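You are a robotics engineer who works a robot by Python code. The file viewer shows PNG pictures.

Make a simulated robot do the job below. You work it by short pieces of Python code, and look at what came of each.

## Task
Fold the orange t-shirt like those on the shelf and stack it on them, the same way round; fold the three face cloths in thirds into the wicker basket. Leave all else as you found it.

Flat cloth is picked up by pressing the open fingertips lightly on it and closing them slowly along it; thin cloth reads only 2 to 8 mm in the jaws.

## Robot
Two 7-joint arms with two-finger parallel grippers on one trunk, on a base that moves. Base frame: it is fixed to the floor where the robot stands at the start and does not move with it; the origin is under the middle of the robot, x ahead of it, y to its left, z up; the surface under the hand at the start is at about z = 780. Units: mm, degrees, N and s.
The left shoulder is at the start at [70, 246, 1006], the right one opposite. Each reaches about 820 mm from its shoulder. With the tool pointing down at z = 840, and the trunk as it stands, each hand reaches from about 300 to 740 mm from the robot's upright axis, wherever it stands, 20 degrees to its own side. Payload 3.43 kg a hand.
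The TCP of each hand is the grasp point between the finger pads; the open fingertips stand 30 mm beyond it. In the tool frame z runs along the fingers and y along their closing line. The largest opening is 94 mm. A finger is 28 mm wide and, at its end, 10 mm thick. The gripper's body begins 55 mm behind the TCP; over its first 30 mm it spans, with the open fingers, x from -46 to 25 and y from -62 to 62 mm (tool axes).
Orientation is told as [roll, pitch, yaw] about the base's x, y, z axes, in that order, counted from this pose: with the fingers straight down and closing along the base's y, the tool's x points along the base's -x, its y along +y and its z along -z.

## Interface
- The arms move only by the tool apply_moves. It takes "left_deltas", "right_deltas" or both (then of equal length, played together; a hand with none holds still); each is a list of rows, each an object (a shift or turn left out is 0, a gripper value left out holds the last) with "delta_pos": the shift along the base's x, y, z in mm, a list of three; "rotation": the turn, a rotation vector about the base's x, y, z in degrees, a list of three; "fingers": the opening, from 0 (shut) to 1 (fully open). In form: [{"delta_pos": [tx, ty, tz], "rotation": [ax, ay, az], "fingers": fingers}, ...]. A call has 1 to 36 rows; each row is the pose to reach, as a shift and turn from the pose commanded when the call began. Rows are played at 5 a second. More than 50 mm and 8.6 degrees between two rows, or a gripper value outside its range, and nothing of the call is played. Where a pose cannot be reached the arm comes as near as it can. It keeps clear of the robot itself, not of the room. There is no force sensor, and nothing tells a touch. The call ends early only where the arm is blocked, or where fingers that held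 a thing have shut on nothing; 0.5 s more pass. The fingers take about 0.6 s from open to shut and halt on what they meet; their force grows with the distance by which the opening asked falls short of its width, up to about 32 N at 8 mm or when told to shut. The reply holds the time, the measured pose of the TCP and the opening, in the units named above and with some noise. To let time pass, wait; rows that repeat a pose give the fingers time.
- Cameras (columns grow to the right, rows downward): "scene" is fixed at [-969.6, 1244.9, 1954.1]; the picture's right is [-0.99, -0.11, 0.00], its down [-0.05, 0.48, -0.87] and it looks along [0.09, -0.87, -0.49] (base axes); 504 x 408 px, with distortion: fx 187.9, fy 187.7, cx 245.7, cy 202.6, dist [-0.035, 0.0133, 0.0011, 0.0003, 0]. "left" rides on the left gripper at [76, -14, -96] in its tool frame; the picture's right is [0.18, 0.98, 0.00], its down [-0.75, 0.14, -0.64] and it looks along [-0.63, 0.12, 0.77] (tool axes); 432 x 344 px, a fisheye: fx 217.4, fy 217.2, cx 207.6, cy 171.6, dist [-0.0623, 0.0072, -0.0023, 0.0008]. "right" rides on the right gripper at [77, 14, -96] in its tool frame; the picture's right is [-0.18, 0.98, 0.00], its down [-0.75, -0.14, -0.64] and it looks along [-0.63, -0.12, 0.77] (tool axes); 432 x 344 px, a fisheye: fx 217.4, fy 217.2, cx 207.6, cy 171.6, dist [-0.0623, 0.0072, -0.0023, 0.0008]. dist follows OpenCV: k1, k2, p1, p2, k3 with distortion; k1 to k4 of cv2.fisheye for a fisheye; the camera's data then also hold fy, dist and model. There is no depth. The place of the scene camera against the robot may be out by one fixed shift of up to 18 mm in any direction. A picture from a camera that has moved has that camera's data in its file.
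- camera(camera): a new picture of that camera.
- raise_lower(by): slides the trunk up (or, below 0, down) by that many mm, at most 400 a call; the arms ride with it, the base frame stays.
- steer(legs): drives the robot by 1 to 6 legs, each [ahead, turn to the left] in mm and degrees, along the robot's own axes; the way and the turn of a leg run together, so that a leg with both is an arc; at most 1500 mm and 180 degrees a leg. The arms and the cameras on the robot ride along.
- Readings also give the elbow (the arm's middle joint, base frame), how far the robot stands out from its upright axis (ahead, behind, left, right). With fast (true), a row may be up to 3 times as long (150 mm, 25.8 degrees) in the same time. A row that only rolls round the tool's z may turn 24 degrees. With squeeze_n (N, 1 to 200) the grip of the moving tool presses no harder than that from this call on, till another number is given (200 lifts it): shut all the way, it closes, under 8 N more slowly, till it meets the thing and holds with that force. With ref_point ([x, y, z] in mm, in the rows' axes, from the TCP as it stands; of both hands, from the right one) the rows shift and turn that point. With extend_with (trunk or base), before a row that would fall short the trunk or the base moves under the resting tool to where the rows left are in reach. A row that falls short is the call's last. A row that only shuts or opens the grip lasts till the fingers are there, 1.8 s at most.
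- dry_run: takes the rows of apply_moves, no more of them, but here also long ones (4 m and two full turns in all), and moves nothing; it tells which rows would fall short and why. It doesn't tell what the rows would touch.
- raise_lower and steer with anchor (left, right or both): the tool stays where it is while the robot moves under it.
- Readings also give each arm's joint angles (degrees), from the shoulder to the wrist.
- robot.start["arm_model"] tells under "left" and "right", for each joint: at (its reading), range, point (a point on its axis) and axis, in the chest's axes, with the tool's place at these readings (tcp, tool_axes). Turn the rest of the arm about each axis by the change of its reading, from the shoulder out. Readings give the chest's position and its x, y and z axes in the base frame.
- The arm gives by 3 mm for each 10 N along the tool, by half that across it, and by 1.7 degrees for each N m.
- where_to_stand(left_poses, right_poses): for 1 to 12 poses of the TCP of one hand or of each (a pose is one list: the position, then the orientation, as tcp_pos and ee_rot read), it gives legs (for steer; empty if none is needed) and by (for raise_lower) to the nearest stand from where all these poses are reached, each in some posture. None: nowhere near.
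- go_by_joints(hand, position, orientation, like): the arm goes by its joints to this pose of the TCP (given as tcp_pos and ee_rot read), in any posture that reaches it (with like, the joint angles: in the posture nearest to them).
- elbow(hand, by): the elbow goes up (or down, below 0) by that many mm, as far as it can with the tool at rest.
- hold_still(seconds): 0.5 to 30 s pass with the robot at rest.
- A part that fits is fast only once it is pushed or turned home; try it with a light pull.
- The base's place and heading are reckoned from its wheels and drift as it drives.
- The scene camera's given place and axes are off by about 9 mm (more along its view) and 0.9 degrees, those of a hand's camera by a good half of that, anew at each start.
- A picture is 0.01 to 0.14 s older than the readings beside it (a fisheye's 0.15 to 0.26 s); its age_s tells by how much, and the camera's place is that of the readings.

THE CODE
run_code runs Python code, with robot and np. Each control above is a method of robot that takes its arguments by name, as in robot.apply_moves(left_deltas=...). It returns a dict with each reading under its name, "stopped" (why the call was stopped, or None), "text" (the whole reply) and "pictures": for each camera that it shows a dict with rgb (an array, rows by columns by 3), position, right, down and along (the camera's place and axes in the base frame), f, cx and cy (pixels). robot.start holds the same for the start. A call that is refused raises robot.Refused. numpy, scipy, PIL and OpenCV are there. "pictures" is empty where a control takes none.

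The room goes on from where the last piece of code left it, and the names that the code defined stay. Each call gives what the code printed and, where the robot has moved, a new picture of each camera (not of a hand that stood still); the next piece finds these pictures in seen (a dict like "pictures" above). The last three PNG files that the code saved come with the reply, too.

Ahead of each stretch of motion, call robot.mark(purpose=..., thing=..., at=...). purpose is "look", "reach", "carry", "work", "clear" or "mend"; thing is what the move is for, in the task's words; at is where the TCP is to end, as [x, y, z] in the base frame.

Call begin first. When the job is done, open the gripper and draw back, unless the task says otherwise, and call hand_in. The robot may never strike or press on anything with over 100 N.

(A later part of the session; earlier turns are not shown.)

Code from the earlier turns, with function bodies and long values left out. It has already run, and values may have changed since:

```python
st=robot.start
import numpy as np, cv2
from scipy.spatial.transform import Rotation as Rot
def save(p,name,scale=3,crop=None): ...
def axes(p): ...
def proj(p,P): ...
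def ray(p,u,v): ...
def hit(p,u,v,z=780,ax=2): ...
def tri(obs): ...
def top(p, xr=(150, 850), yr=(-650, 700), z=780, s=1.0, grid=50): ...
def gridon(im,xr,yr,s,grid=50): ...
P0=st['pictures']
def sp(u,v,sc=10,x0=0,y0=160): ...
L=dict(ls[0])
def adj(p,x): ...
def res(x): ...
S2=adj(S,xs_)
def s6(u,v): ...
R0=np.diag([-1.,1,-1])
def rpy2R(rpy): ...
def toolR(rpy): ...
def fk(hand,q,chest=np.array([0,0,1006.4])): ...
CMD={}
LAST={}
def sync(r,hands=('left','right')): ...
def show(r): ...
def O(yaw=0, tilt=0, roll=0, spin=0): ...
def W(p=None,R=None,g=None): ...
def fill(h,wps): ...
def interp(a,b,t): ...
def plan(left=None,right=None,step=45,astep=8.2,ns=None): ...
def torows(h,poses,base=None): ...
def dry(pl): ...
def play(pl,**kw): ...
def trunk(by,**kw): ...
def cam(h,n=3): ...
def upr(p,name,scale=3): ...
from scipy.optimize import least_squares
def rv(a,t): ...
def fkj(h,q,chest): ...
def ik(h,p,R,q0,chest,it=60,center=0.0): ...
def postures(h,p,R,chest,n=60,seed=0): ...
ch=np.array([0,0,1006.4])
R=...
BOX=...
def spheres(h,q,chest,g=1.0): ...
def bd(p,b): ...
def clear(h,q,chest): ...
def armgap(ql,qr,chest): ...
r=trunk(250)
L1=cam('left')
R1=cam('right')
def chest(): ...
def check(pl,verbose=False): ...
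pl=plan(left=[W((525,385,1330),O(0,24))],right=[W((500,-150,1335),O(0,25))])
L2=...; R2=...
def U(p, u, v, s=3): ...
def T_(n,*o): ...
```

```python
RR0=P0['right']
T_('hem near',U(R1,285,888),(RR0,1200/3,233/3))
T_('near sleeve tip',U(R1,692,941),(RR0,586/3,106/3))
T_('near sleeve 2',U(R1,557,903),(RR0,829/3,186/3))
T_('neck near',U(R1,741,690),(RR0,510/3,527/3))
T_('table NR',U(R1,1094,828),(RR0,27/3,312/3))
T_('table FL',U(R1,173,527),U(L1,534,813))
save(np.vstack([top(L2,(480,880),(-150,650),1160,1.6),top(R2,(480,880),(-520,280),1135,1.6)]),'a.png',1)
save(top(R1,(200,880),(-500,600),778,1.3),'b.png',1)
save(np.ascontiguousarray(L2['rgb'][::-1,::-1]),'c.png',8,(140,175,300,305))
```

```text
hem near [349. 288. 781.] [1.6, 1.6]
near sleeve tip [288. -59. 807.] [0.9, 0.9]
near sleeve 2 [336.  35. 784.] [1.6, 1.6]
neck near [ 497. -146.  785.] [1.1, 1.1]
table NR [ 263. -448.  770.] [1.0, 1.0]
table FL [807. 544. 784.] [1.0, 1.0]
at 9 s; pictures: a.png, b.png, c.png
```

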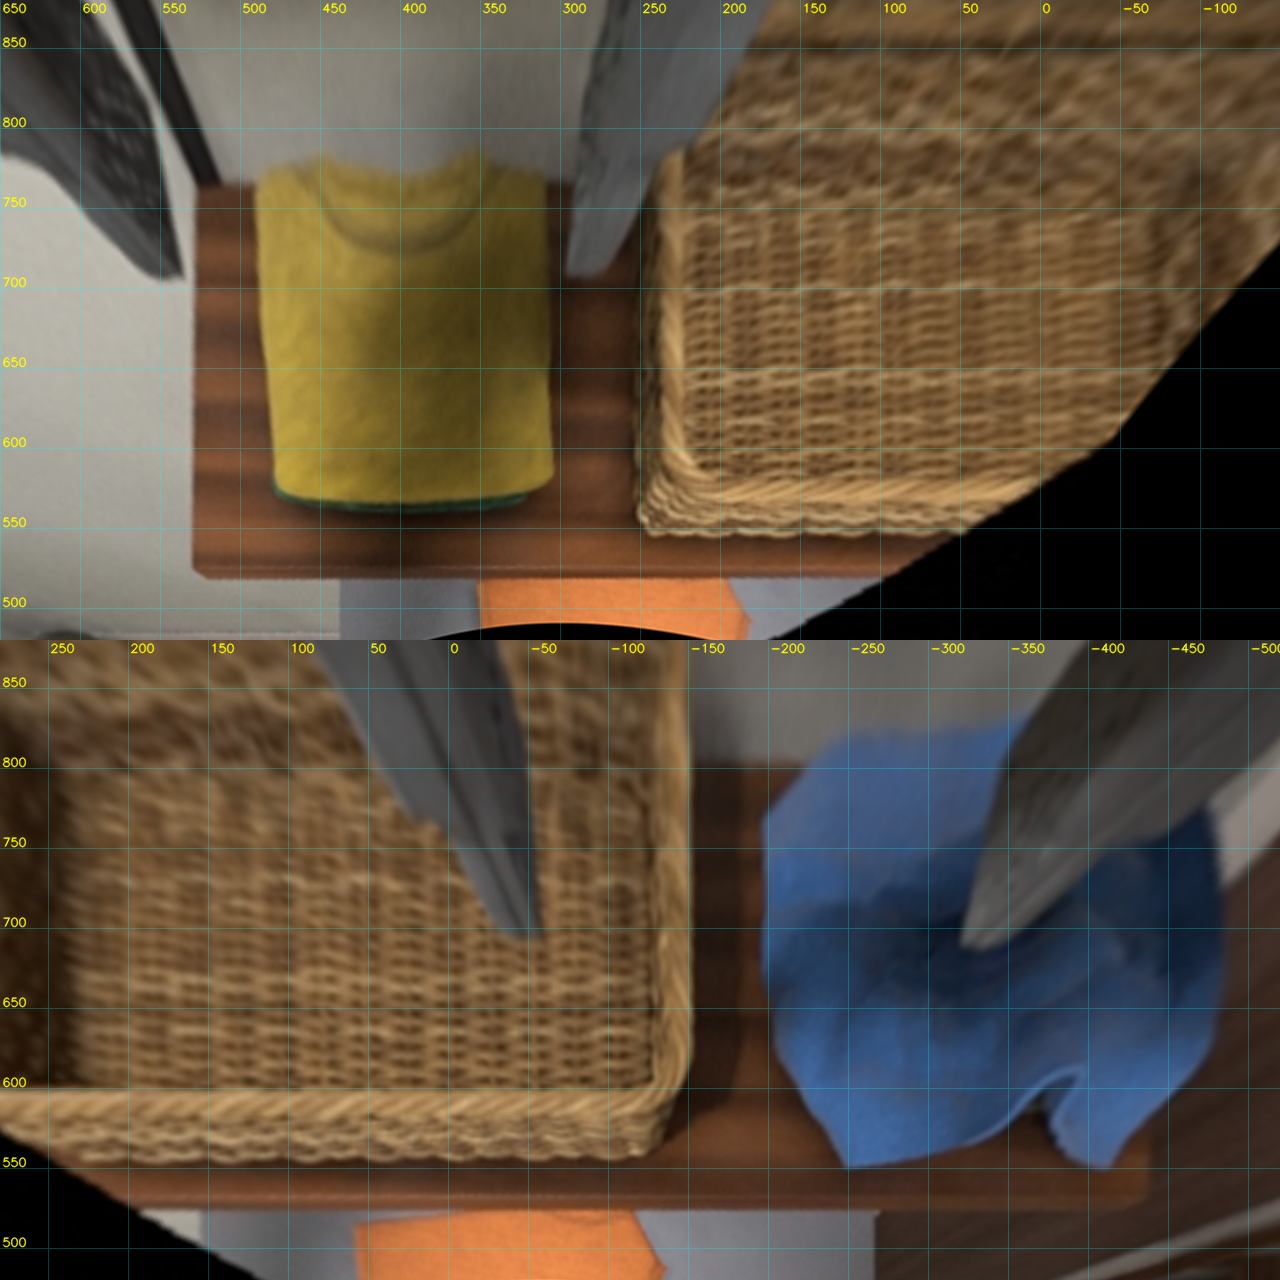

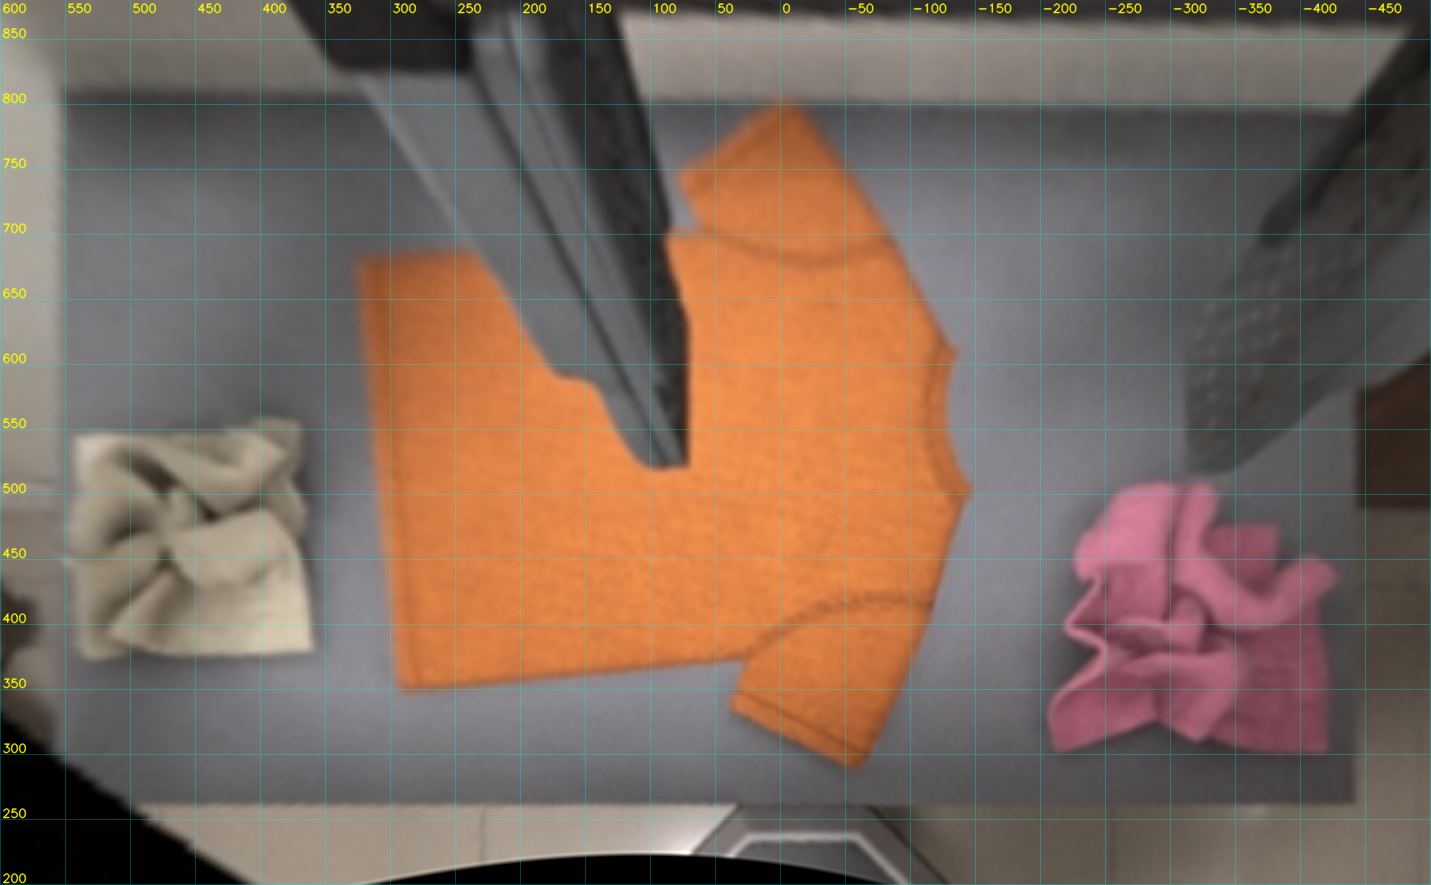

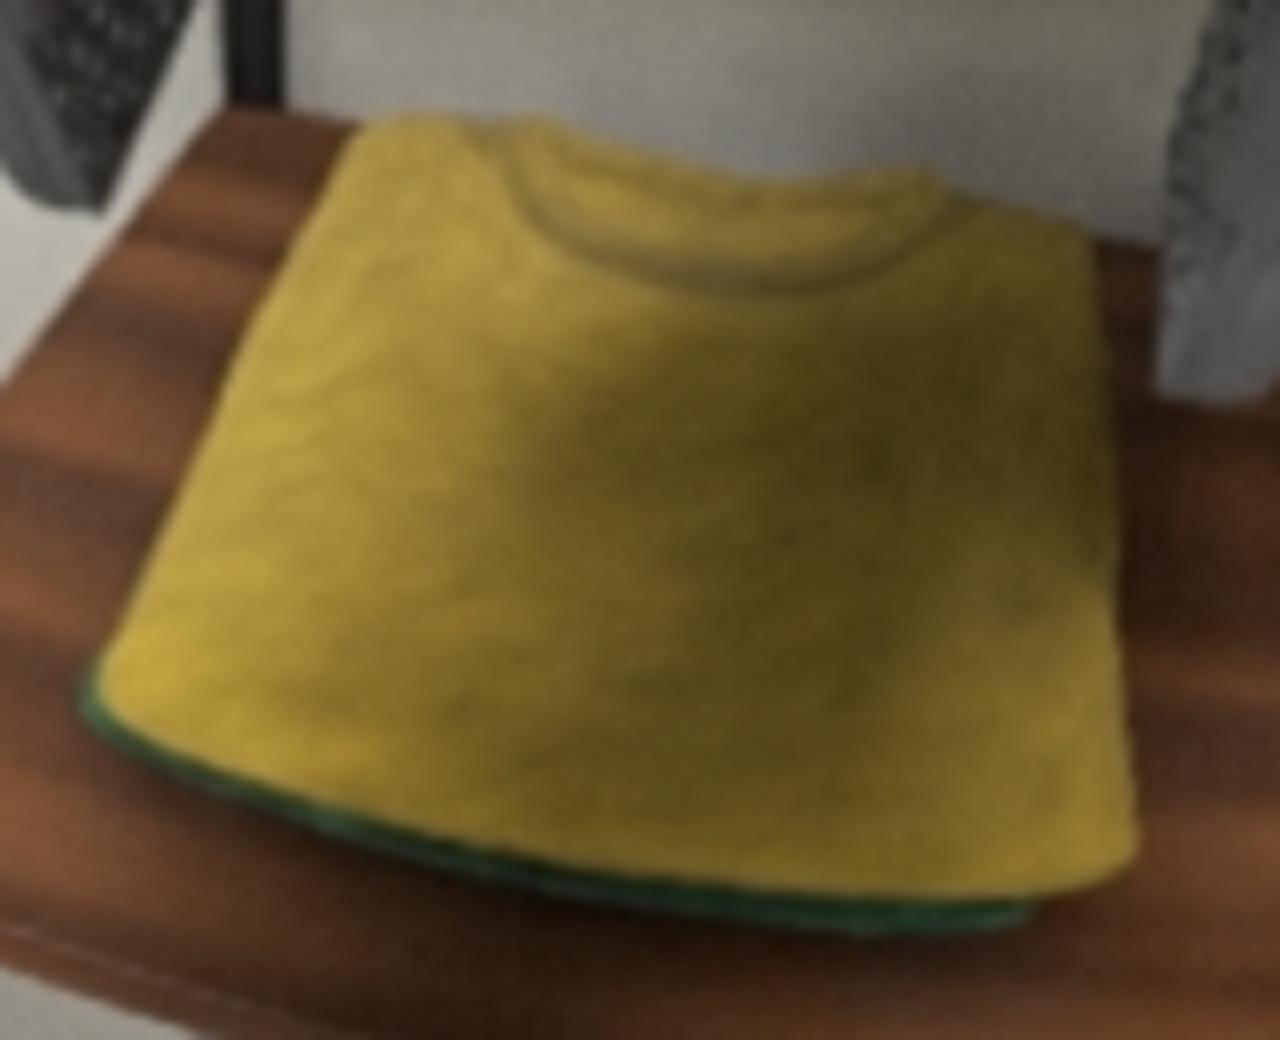

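```python
lib6=r'''
BOX.update({'shelf1':((540,-452,1102),(830,551,1129)),'basket':((548,-140,1129),(800,245,1205)),'wall':((812,-2000,0),(900,2000,3000)),'table':((262,-440,740),(815,548,780))})
def tcp_for(tip,R,op=0):
    # TCP such that the middle of the fingertips is over tip[:2] and their lowest corner is at tip[2]
    T=R.as_matrix()@R0
    low=14*abs(T[2,0])+(op/2+10)*abs(T[2,1])
    return np.array(tip,float)-30*T[:,2]+[0,0,low]
def WT(tip,R,op=None,lowop=0):
    return W(tcp_for(tip,R,lowop),R,None if op is None else op/94.)
def tipof(h):
    T=toolR(LAST[h+'_ee_rot']);return np.array(LAST[h+'_tcp_pos'])+30*T[:,2]
def err():
    for h in CMD: print(h,'meas-cmd',(np.array(LAST[h+'_tcp_pos'])-CMD[h]['p']).round(1),'tip',tipof(h).round(1),'open',LAST[h+'_opening'])
'''
open('lib6.py','w').write(lib6); exec(lib6)
so=np.array([516,307.]);a_=np.radians(5.2);eu=np.array([np.cos(a_),np.sin(a_)]);ev=np.array([np.sin(a_),-np.cos(a_)])
def UV(u,v,z): return np.r_[so+u*eu+v*ev,z]
print(UV(144,25,782),UV(205,330,782))
for zs in (960,990,1020):
  c=np.array([0,0,zs])
  for h,tip,R_ in [('left',UV(144,25,782),O(5,0,0,-90)),('right',UV(205,330,782),O(15,25)),('right',UV(205,330,782),O(15,30)),('right',UV(205,330,782),O(25,25)),('right',UV(220,330,782),O(20,33))]:
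    q,ok=ik(h,tcp_for(tip,R_),R_,[100,20,65,55,-42,-90,50],c)
    print(zs,h,ok,q.round(),fkj(h,q,c)[0][3].round(),clear(h,q,c))
```

```text
[661.67316791 295.15398158 782.        ] [750.06505318  -3.0621726  782.        ]
960 left True [  99.   30.   79.   47.  -44. -110.  -33.] [333. 365. 995.] (38, 'wrist', 'shelf1')
960 right False [ 94. -15.  72.  10. -53. -78.  32.] [ 341. -142.  971.] (46, 'body', 'wall')
960 right True [ 99.  -3.  69.  35. -60. -68.  43.] [ 356. -203.  995.] (51, 'body', 'wall')
960 right False [ 94. -14.  77.   9. -52. -78.  20.] [ 343. -148.  971.] (36, 'body', 'wall')
960 right True [ 97.  -4.  72.  31. -62. -64.  33.] [ 356. -201.  985.] (37, 'body', 'wall')
990 left True [  96.   30.   78.   48.  -47. -106.  -34.] [ 334.  367. 1013.] (38, 'wrist', 'shelf1')
990 right False [ 92. -15.  71.  11. -55. -74.  32.] [ 343. -145.  989.] (45, 'body', 'wall')
990 right True [ 96.  -3.  68.  35. -63. -64.  43.] [ 357. -203. 1011.] (51, 'body', 'wall')
990 right False [ 91. -13.  76.  11. -54. -74.  19.] [ 345. -152.  989.] (36, 'body', 'wall')
990 right True [ 94.  -4.  71.  31. -64. -60.  33.] [ 357. -200. 1001.] (37, 'body', 'wall')
1020 left True [  94.   30.   78.   48.  -49. -102.  -36.] [ 335.  366. 1031.] (38, 'wrist', 'shelf1')
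1020 right False [ 88. -16.  71.   8. -57. -71.  30.] [ 340. -139. 1002.] (46, 'body', 'wall')
1020 right True [ 94.  -4.  67.  34. -64. -61.  42.] [ 357. -200. 1026.] (52, 'body', 'wall')
1020 right False [ 88. -15.  76.   8. -56. -71.  17.] [ 342. -145. 1003.] (37, 'body', 'wall')
1020 right True [ 91.  -4.  70.  29. -65. -57.  31.] [ 356. -196. 1016.] (37, 'body', 'wall')
at 9 s; pictures: none, as the robot has not moved
```

```python
RL=O(5,0,0,-90);RRr=O(15,30)
pl=plan(left=[W((470,360,1280),O(2,22,0,-25)),W((440,320,1210),O(5,10,0,-65),0.7)],right=[W((485,-120,1280),O(5,26)),W((470,-80,1205),O(10,28),0.7)],astep=8.5)
check(pl)
if dry(pl):
    robot.mark(purpose='reach',thing='orange t-shirt, far hem corner and far sleeve',at=list(tcp_for(UV(205,330,782),RRr).round()))
    play(pl)
    r=trunk(-266)
    pl=plan(left=[W((540,308,880),O(5,4,0,-82),0.5),WT(UV(142,25,822),RL,38)],right=[W((600,-45,885),O(13,30),0.5),WT(UV(205,330,822),RRr,40)])
    check(pl);dry(pl)
```

```text
left min clear (31, 'body', 'shelf2', 0) end q [ 126.   76.   76.  118.  -39. -120.   23.] elbow [ 155.  520. 1308.]
right min clear (48, 'body', 'shelf2', 0) end q [126.  40.  75. 120. -63. -87.  95.] elbow [ 268. -411. 1391.]
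arm gap (269, 'body', 'body', 7)
dry 8 rows: every row is in reach
t 11.3 stopped None chest [-0.2, 0.0, 1256.0] base [-0.6, -2.3, 0.0]
  left [439.2, 319.9, 1210.7] [9.3, -4.3, -60.1] open 65.9 q [138.3, 74.7, 62.3, 118.7, -39.4, -115.7, 20.7] el [148.0, 519.0, 1323.0]
  right [470.1, -80.2, 1206.5] [-0.1, -27.9, 10.0] open 65.9 q [145.9, 32.4, 54.9, 119.7, -56.9, -68.6, 86.1] el [228.0, -381.0, 1460.0]
  ["left joints allow a turn about the tool's z of: [200.0, -160.0]", "right joints allow a turn about the tool's z of: [110.0, -280.0]"]
t 15.1 stopped None chest [0.1, 0.1, 991.0] base [-0.6, -2.3, 0.0]
  left [439.6, 320.3, 945.6] [9.3, -4.3, -60.0] open 65.9 q [138.2, 74.7, 62.5, 118.7, -39.4, -115.7, 20.7] el [148.0, 519.0, 1058.0]
  right [470.2, -80.0, 941.0] [-0.1, -27.9, 10.0] open 65.9 q [145.7, 32.5, 55.0, 119.8, -57.1, -68.7, 86.3] el [229.0, -381.0, 1194.0]
left min clear (-27, 'wrist', 'shelf1', 3) end q [ 107.   28.   63.   48.  -34. -104.  -37.] elbow [ 330.  360. 1054.]
right min clear (-2, 'wrist', 'shelf1', 4) end q [ 99.  -3.  71.  35. -62. -69.  43.] elbow [ 356. -204. 1027.]
arm gap (194, 'body', 'body', 7)
dry 8 rows: every row is in reach
at 15 s; pictures: scene, right, left
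```

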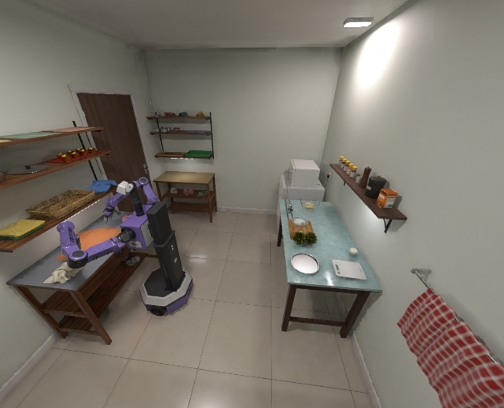

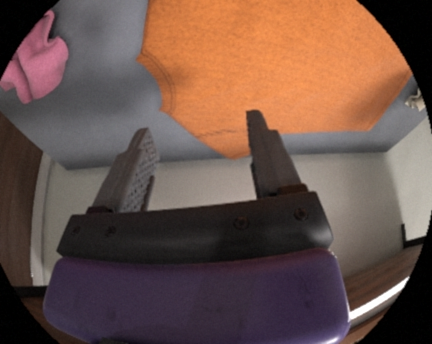

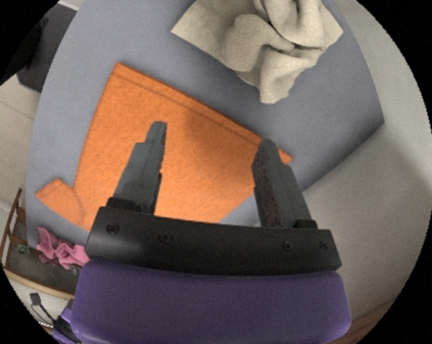

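```python
def overlay(p,qs,c,crop,sc=10):
    im=cv2.resize(p['rgb'][crop[1]:crop[3],crop[0]:crop[2]],None,fx=sc,fy=sc,interpolation=cv2.INTER_CUBIC)
    for h,q in qs.items():
        for n,x,r_ in spheres(h,q,c):
            if n in('body',): continue
            uv=proj(p,x);uv2=proj(p,x+np.array([0,0,r_]))
            a=((uv-crop[:2]+.5)*sc).astype(int); rr=int(np.linalg.norm(uv2-uv)*sc)
            cv2.circle(im,tuple(a),rr,(0,255,0) if n!='wrist' else (255,0,0),1)
    return im
S3=cam('scene',6)
a=overlay(S2,{'left':st['left_joint angles']},ch,(30,190,130,260))
b=overlay(S3,{'left':LAST['left_joint angles']},chest(),(30,205,130,290))
save(np.vstack([a,b]),'a.png',1)
L3=cam('left');R3=cam('right')
save(np.vstack([top(L3,(300,850),(-200,600),782,1.3),top(R3,(450,850),(-400,400),782,1.3)]),'b.png',1)
```

```text
at 15 s; pictures: a.png, b.png
```

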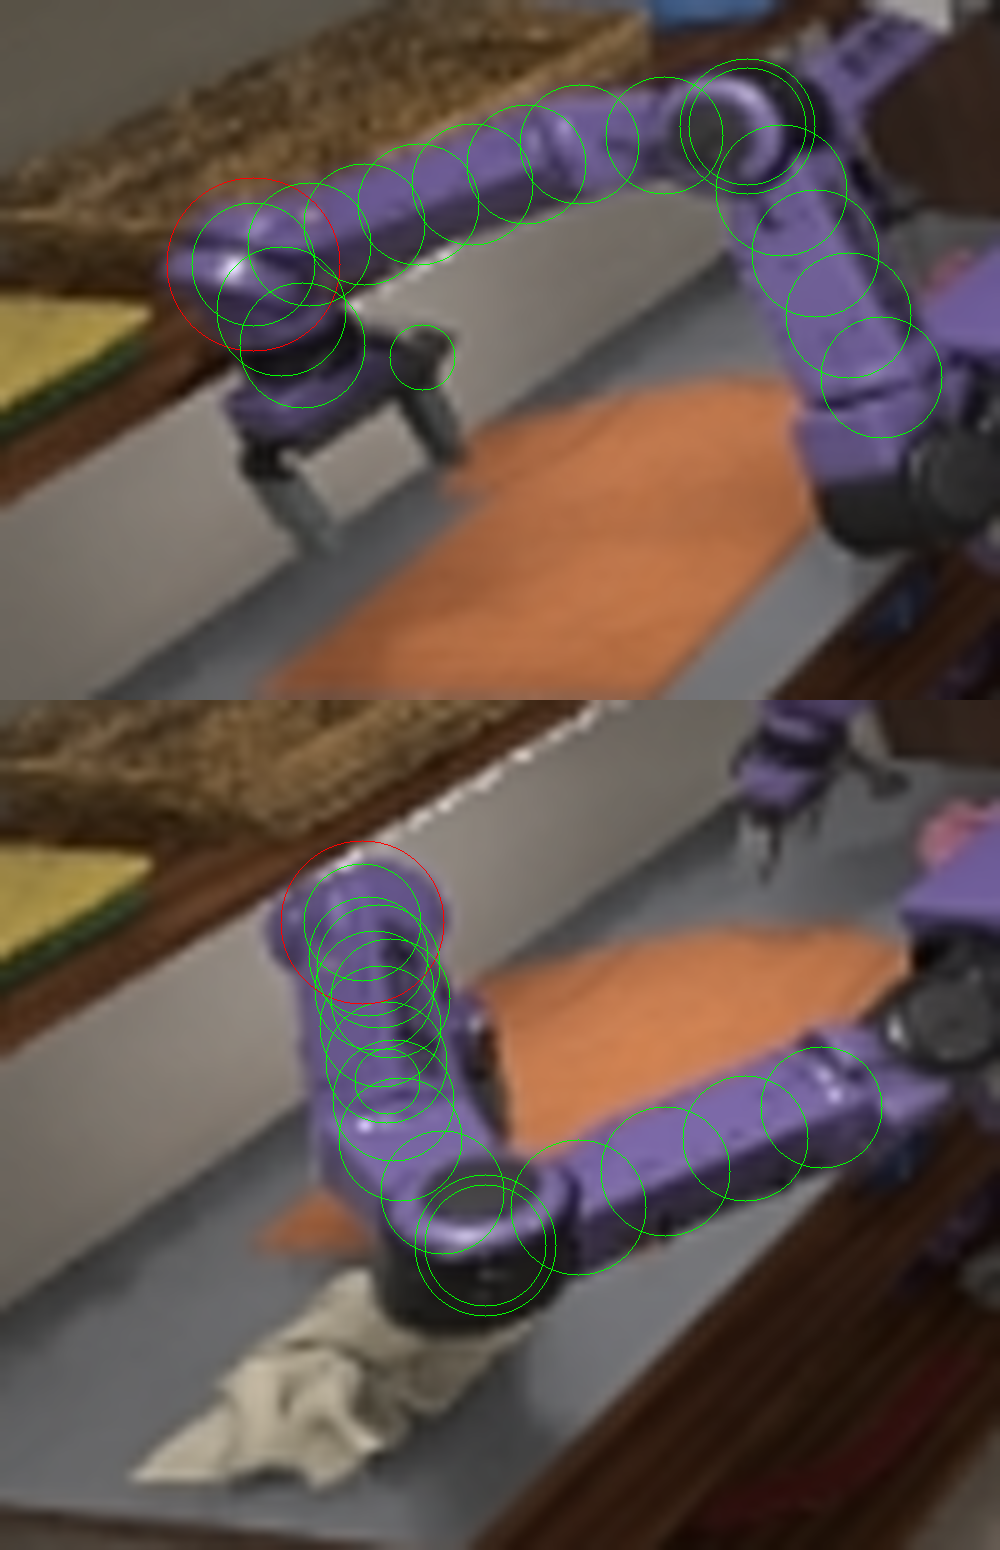

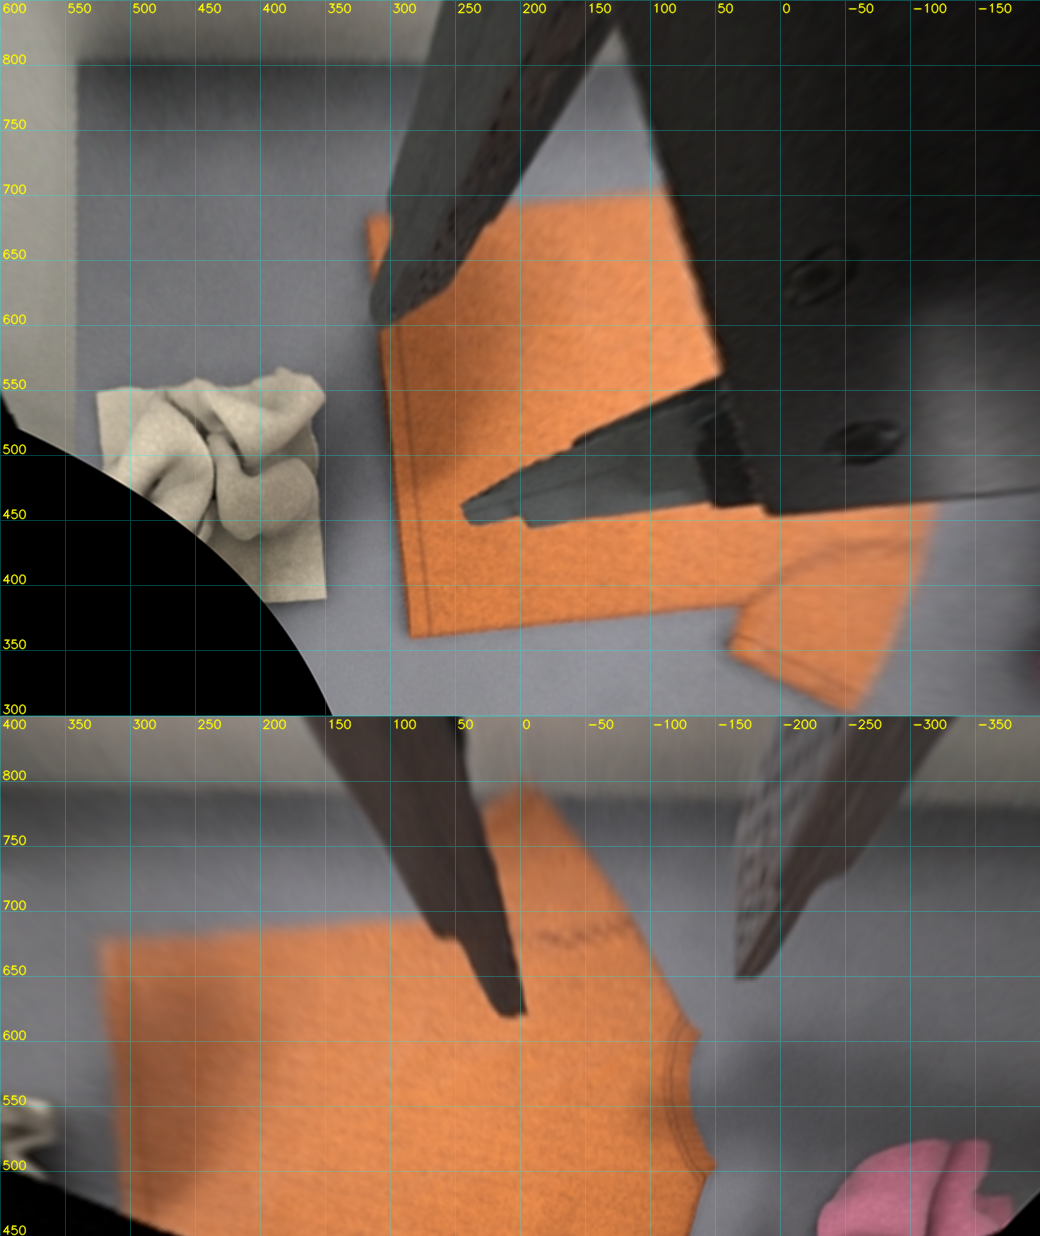

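```python
from skimage import measure
```

```text
Traceback (most recent call last):
  File "code18", line 2, in <module>
    from skimage import measure
ModuleNotFoundError: No module named 'skimage'
at 15 s; pictures: none, as the robot has not moved
```

```python
def camfix(p,x):
    q=dict(p);A=axes(p);A2=Rot.from_rotvec(np.radians(x[:3])).as_matrix()@A
    q['right'],q['down'],q['along']=A2;q['position']=p['position']+x[3:6]@A;return q
def rays(p,uv):
    d=p['dist'];x=(uv[:,0]-p['cx'])/p['f'];y=(uv[:,1]-p['cy'])/p['fy'];td=np.hypot(x,y);th=td.copy()
    for i in range(20): th=td/(1+d[0]*th**2+d[1]*th**4+d[2]*th**6+d[3]*th**8)
    return np.c_[np.sin(th)*x/td,np.sin(th)*y/td,np.cos(th)]
def edgepts(p):
    im=cv2.resize(p['rgb'].astype(np.float32),None,fx=4,fy=4,interpolation=cv2.INTER_CUBIC)
    im=cv2.GaussianBlur(im,(0,0),2)
    o=im[...,0]-im[...,2]
    m0=((o>45)&(im[...,1]<0.72*im[...,0])&(im[...,1]>im[...,2]*1.25)).astype(np.uint8)
    ref=cv2.dilate(o,np.ones((21,21)));lo=cv2.erode(o,np.ones((21,21)))
    m=((o>(ref+lo)/2)&(cv2.dilate(m0,np.ones((9,9)))>0)|(cv2.erode(m0,np.ones((13,13)))>0)).astype(np.uint8)
    cs,_=cv2.findContours(m,cv2.RETR_EXTERNAL,cv2.CHAIN_APPROX_NONE)
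    uv=np.vstack([c[:,0] for c in cs if len(c)>100])[::6]
    dark=cv2.erode(im.max(2),np.ones((25,25)))
    keep=(dark[uv[:,1],uv[:,0]]>0.0+60)&(uv[:,1]>16)&(uv[:,0]>16)
    return (uv[keep]+.5)/4-.5
views=[('left',L),('right',RR0),('left',L1),('right',R1),('left',L2),('right',R2),('left',L3),('right',R3)]
poly0=np.array([(352,290),(682,324),(703,58),(740,78),(808,-3),(695,-85),(607,-135),(503,-146),(415,-117),(290,-58),(337,37),(374,28)],float)
segs=[(0,1),(1,2),(3,4),(4,5),(5,6),(7,8),(8,9),(9,10),(10,11),(11,0)]
def onplane(q,c,z):
    r=c@axes(q);return (q['position']+r*((z-q['position'][2])/r[:,2])[:,None])[:,:2]
data=[]
for h,p in views:
    uv=edgepts(p);c=rays(p,uv);X=onplane(p,c,782)
    D=[]
    for a,b in segs:
        d=poly0[b]-poly0[a];l=np.linalg.norm(d);d/=l;t=(X-poly0[a])@d;n=np.abs((X-poly0[a])@[d[1],-d[0]])
        D.append(np.where((t>12)&(t<l-12),n,1e3))
    D=np.array(D);k=D.min(0)<16
    data.append((h,p,uv[k],c[k],D.argmin(0)[k]));print(h,k.sum())
def resid(x,pr=True):
    P_=poly0+x[13:].reshape(-1,2);out=[]
    for h,p,uv,c,s in data:
        q=camfix(p,x[:6] if h=='left' else x[6:12]);X=onplane(q,c,782+x[12])
        A=P_[[segs[i][0] for i in s]];B=P_[[segs[i][1] for i in s]];d=(B-A)/np.linalg.norm(B-A,axis=1)[:,None]
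        n=np.c_[d[:,1],-d[:,0]];e=((X-A)*n).sum(1)
        X3=np.c_[X,np.full(len(X),782+x[12])]
        g=np.linalg.norm(proj(q,X3+np.c_[n,0*e])-proj(q,X3),axis=1)
        out.append(e*g/1.0)
    if not pr: return out
    return np.r_[np.concatenate(out),x[:3]/.4,x[3:6]/3,x[6:9]/.4,x[9:12]/3,x[12]/5,x[13:]/20]
rs=least_squares(resid,np.zeros(13+24),loss='soft_l1',f_scale=0.7)
xc=rs.x;print(xc[:13].round(2));print((poly0+xc[13:].reshape(-1,2)).round());print([round(float(np.median(np.abs(e))),2) for e in resid(xc,False)])
```

```text
left 257
right 292
left 99
right 246
left 52
right 86
left 257
right 172
[  0.28   0.     0.18  -1.54  -1.78 -10.52   0.27   0.45   0.64   3.31
   5.49  -0.16   1.02]
[[ 352.  287.]
 [ 682.  320.]
 [ 707.   58.]
 [ 741.   78.]
 [ 817.   -7.]
 [ 721.  -80.]
 [ 609. -140.]
 [ 503. -144.]
 [ 398. -114.]
 [ 292.  -67.]
 [ 342.   34.]
 [ 379.   20.]]
[0.15, 0.18, 0.21, 0.31, 0.78, 1.9, 0.14, 0.31]
at 15 s; pictures: none, as the robot has not moved
```

```python
XC={'left':xc[:6].copy(),'right':xc[6:12].copy()}
def tips_overlay(h,p,rd,sc=8,crop=(100,90,330,230)):
    T=toolR(rd[h+'_ee_rot']);t=np.array(rd[h+'_tcp_pos']);o=rd[h+'_opening']/2
    im=cv2.resize(p['rgb'][crop[1]:crop[3],crop[0]:crop[2]],None,fx=sc,fy=sc,interpolation=cv2.INTER_CUBIC)
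    im=np.clip(255*(im/255.)**0.6,0,255).astype(np.uint8)
    for q,col in((p,(255,0,0)),(camfix(p,XC[h]),(0,255,0))):
        for s in(-1,1):
            P_=np.array([[14,s*o,30],[14,s*(o+10),30],[-14,s*(o+10),30],[-14,s*o,30]])@T.T+t
            a=((proj(q,P_)-crop[:2]+.5)*sc).astype(np.int32);cv2.polylines(im,[a],True,col,1)
    return im
save(np.vstack([tips_overlay('left',L,st,6),tips_overlay('right',RR0,st,6)]),'a.png',1)
```

```text
at 15 s; pictures: a.png
```

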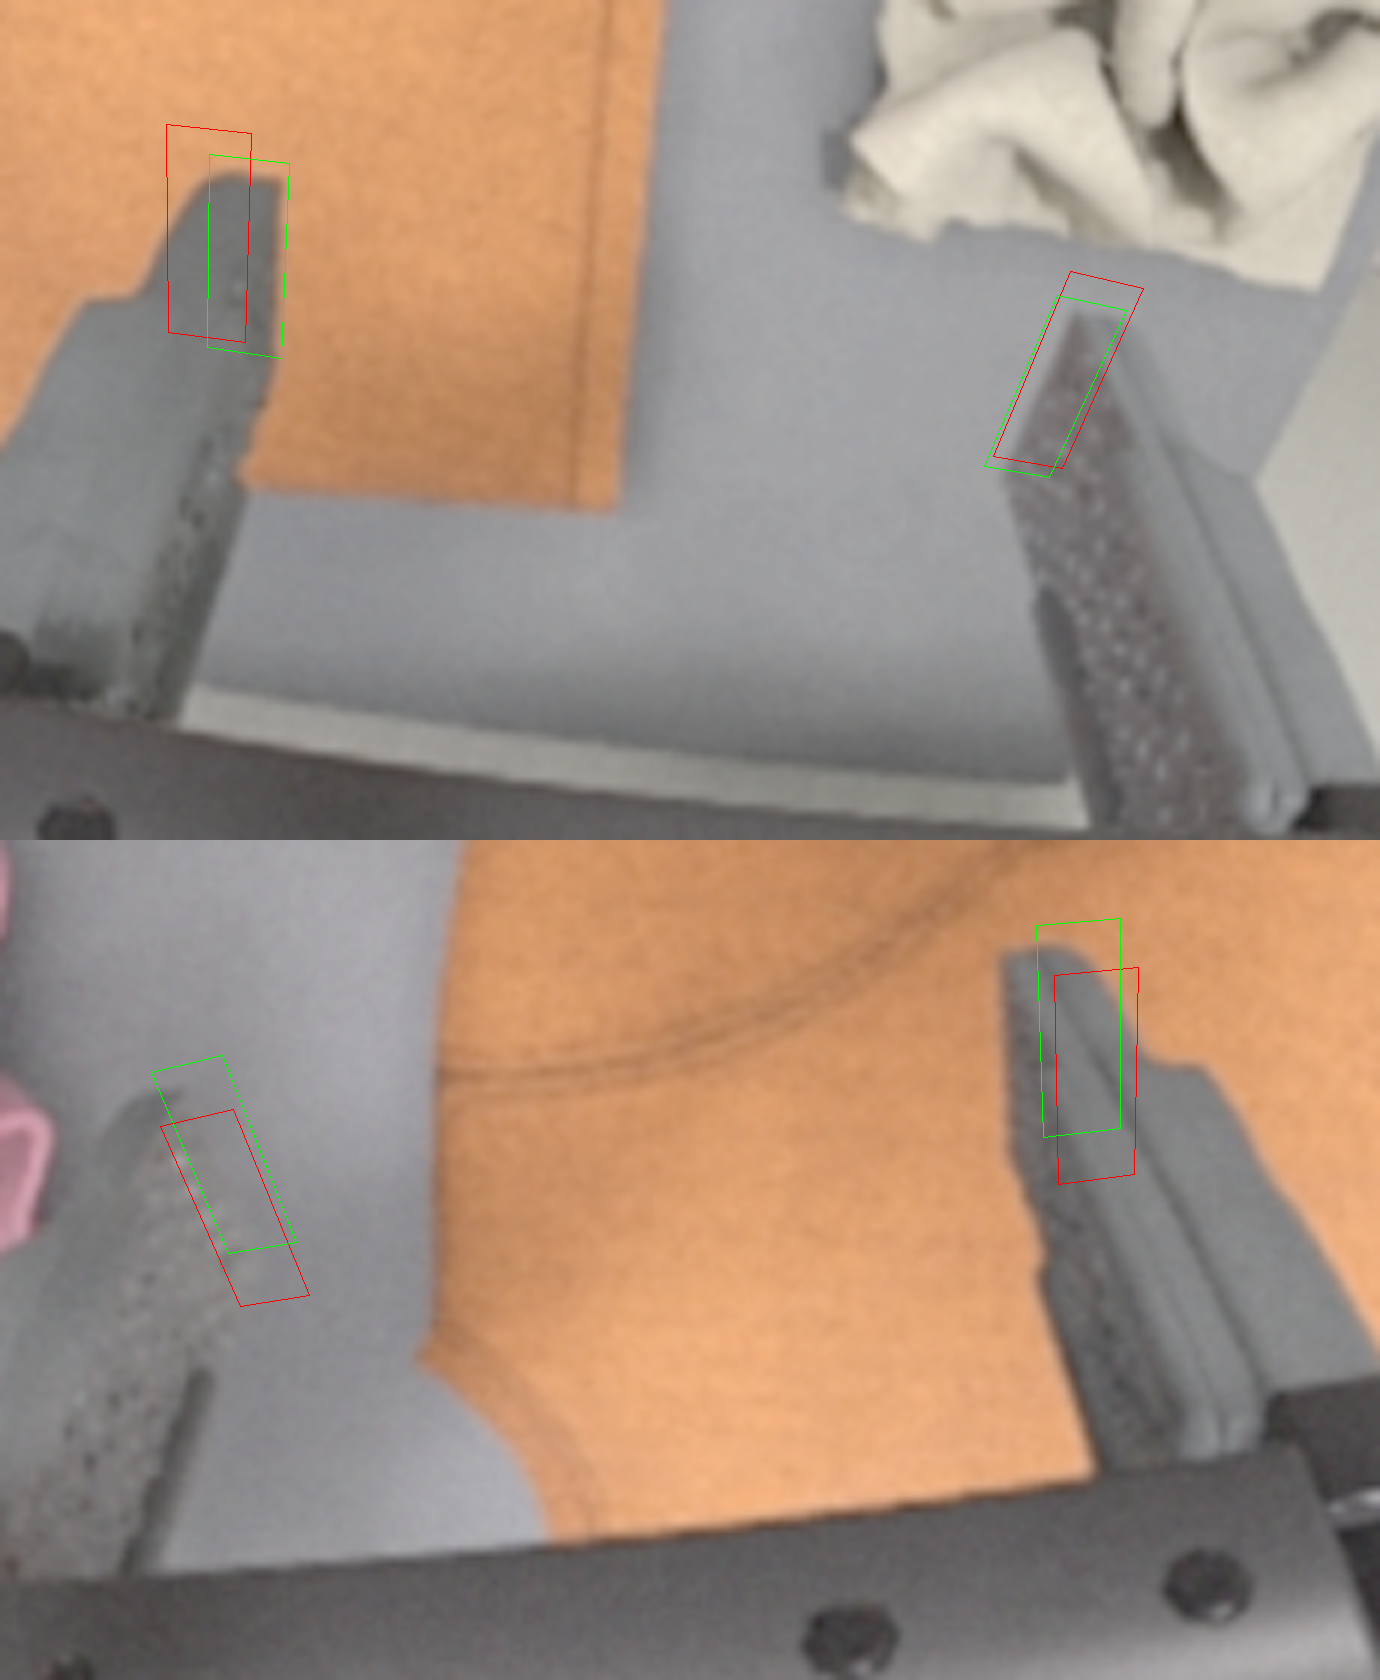

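```python
def c6(u,v): return np.array([(u+.5)/6-.5+100,(v+.5)/6-.5+90])
fobs=[('left',L,(12.5,-47,29.5),c6(280,180)),('left',L,(12.5,47,29.5),c6(1075,315)),('left',L,(-12.5,47,29.5),c6(1003,478)),('left',L,(-12.5,-47,29.5),c6(275,350)),
('right',RR0,(12.5,47,29.5),c6(1002,115)),('right',RR0,(12.5,-47,29.5),c6(180,250)),('right',RR0,(-12.5,47,29.5),c6(1008,320))]
def resid2(x):
    e=[]
    for h,p,P_,uv in fobs:
        X=toolR(st[h+'_ee_rot'])@np.array(P_)+st[h+'_tcp_pos']
        e.append((proj(camfix(p,x[:6] if h=='left' else x[6:12]),X)-uv)*2)
    return np.r_[resid(x),np.concatenate(e)]
rs=least_squares(resid2,xc,loss='soft_l1',f_scale=0.7);xc=rs.x
print(xc[:13].round(2),(rs.fun[-14:]/2).round(1));poly=poly0+xc[13:].reshape(-1,2);print(poly.round().tolist());print([round(float(np.median(np.abs(e))),2) for e in resid(xc,False)])
XC={'left':xc[:6].copy(),'right':xc[6:12].copy()}
_cam=cam
def cam(h,n=3):
    p=_cam(h,n); return camfix(p,XC[h]) if h in XC else p
so=(poly[0]+poly[1])/2;print(so,np.degrees(np.arctan2(*(poly[1]-poly[0])[::-1])),[((p-so)@eu).round() for p in poly],[((p-so)@ev).round() for p in poly])
pl=plan(left=[W((470,312,855),O(5,6,0,-80),0.55),WT(UV(70,25,803),RL,44),WT(UV(142,25,800),RL,38)],right=[W((540,-60,865),O(12,30),0.55),WT(UV(130,335,812),RRr,44),WT(UV(205,330,802),RRr,40)])
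check(pl);dry(pl)
```

```text
[ 0.18 -0.09  0.02 -2.12 -2.66 -8.57  0.34  0.65  0.69  8.42  2.85  1.72
 -0.17] [ 0.7  0.4 -2.4 -0.3 -1.4 -1.7  0.4  1.4  0.3 -0.5  0.6 -0.6  0.7 -2.5]
[[353.0, 287.0], [681.0, 321.0], [706.0, 58.0], [740.0, 78.0], [816.0, -3.0], [720.0, -76.0], [608.0, -136.0], [505.0, -140.0], [393.0, -108.0], [293.0, -63.0], [342.0, 37.0], [379.0, 24.0]]
[0.14, 0.21, 0.19, 0.19, 0.73, 2.54, 0.19, 0.36]
[516.62150874 303.87027994] 5.789538110337523 [np.float64(-165.0), np.float64(165.0), np.float64(166.0), np.float64(202.0), np.float64(270.0), np.float64(168.0), np.float64(51.0), np.float64(-52.0), np.float64(-160.0), np.float64(-256.0), np.float64(-198.0), np.float64(-162.0)] [np.float64(2.0), np.float64(-2.0), np.float64(262.0), np.float64(245.0), np.float64(333.0), np.float64(396.0), np.float64(446.0), np.float64(441.0), np.float64(399.0), np.float64(345.0), np.float64(250.0), np.float64(266.0)]
left min clear (10, 'wrist', 'shelf1', 4) end q [ 104.   28.   63.   49.  -36. -101.  -37.] elbow [ 333.  360. 1045.]
right min clear (24, 'wrist', 'shelf1', 4) end q [ 97.  -2.  71.  36. -64. -67.  43.] elbow [ 357. -207. 1019.]
arm gap (195, 'body', 'body', 7)
dry 8 rows: every row is in reach
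at 15 s; pictures: scene
```

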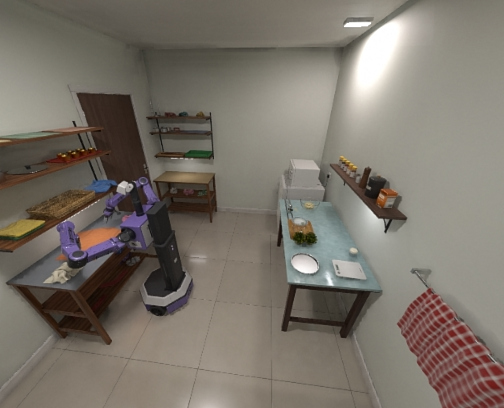

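```python
a_=np.radians(5.6);eu=np.array([np.cos(a_),np.sin(a_)]);ev=np.array([np.sin(a_),-np.cos(a_)])
RL=O(5.6,0,0,-90)
pl=plan(left=[W((465,312,850),O(5,6,0,-80),0.55),WT(UV(70,25,801),RL,44),WT(UV(142,25,798),RL,38)],right=[W((540,-60,865),O(12,30),0.55),WT(UV(130,335,812),RRr,44),WT(UV(208,328,798),RRr,40)])
robot.mark(purpose='reach',thing='orange t-shirt, far hem corner and far sleeve',at=[float(x) for x in tcp_for(UV(208,328,781),RRr).round()])
play(pl);err()
L4=cam('left');R4=cam('right')
upr(L4,'l.png');upr(R4,'r.png')
save(np.hstack([top(L4,(550,850),(180,420),782,2.5,25),top(R4,(550,850),(-150,150),782,2.5,25)]),'b.png',1)
```

```text
t 17.4 stopped None chest [-0.2, 0.0, 990.3] base [-0.6, -2.3, 0.0]
  left [659.9, 292.2, 826.5] [-0.4, -0.1, -84.6] open 37.8 q [102.5, 28.7, 66.7, 48.4, -38.1, -102.7, -35.9] el [333.0, 361.0, 1037.0]
  right [740.5, -6.8, 830.4] [0.1, -30.1, 15.0] open 39.7 q [98.3, -5.5, 63.5, 31.2, -55.5, -64.6, 39.6] el [355.0, -192.0, 1018.0]
  ["left joints allow a turn about the tool's z of: [140.0, -230.0]", "right joints allow a turn about the tool's z of: [140.0, -210.0]"]
left meas-cmd [-0.5 -0.6 -1.5] tip [659.7 292.1 796.5] open 37.8
right meas-cmd [-0.6 -0.7 -0.6] tip [755.   -2.9 804.4] open 39.7
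at 17 s; pictures: scene, right, left, l.png, r.png, b.png
```

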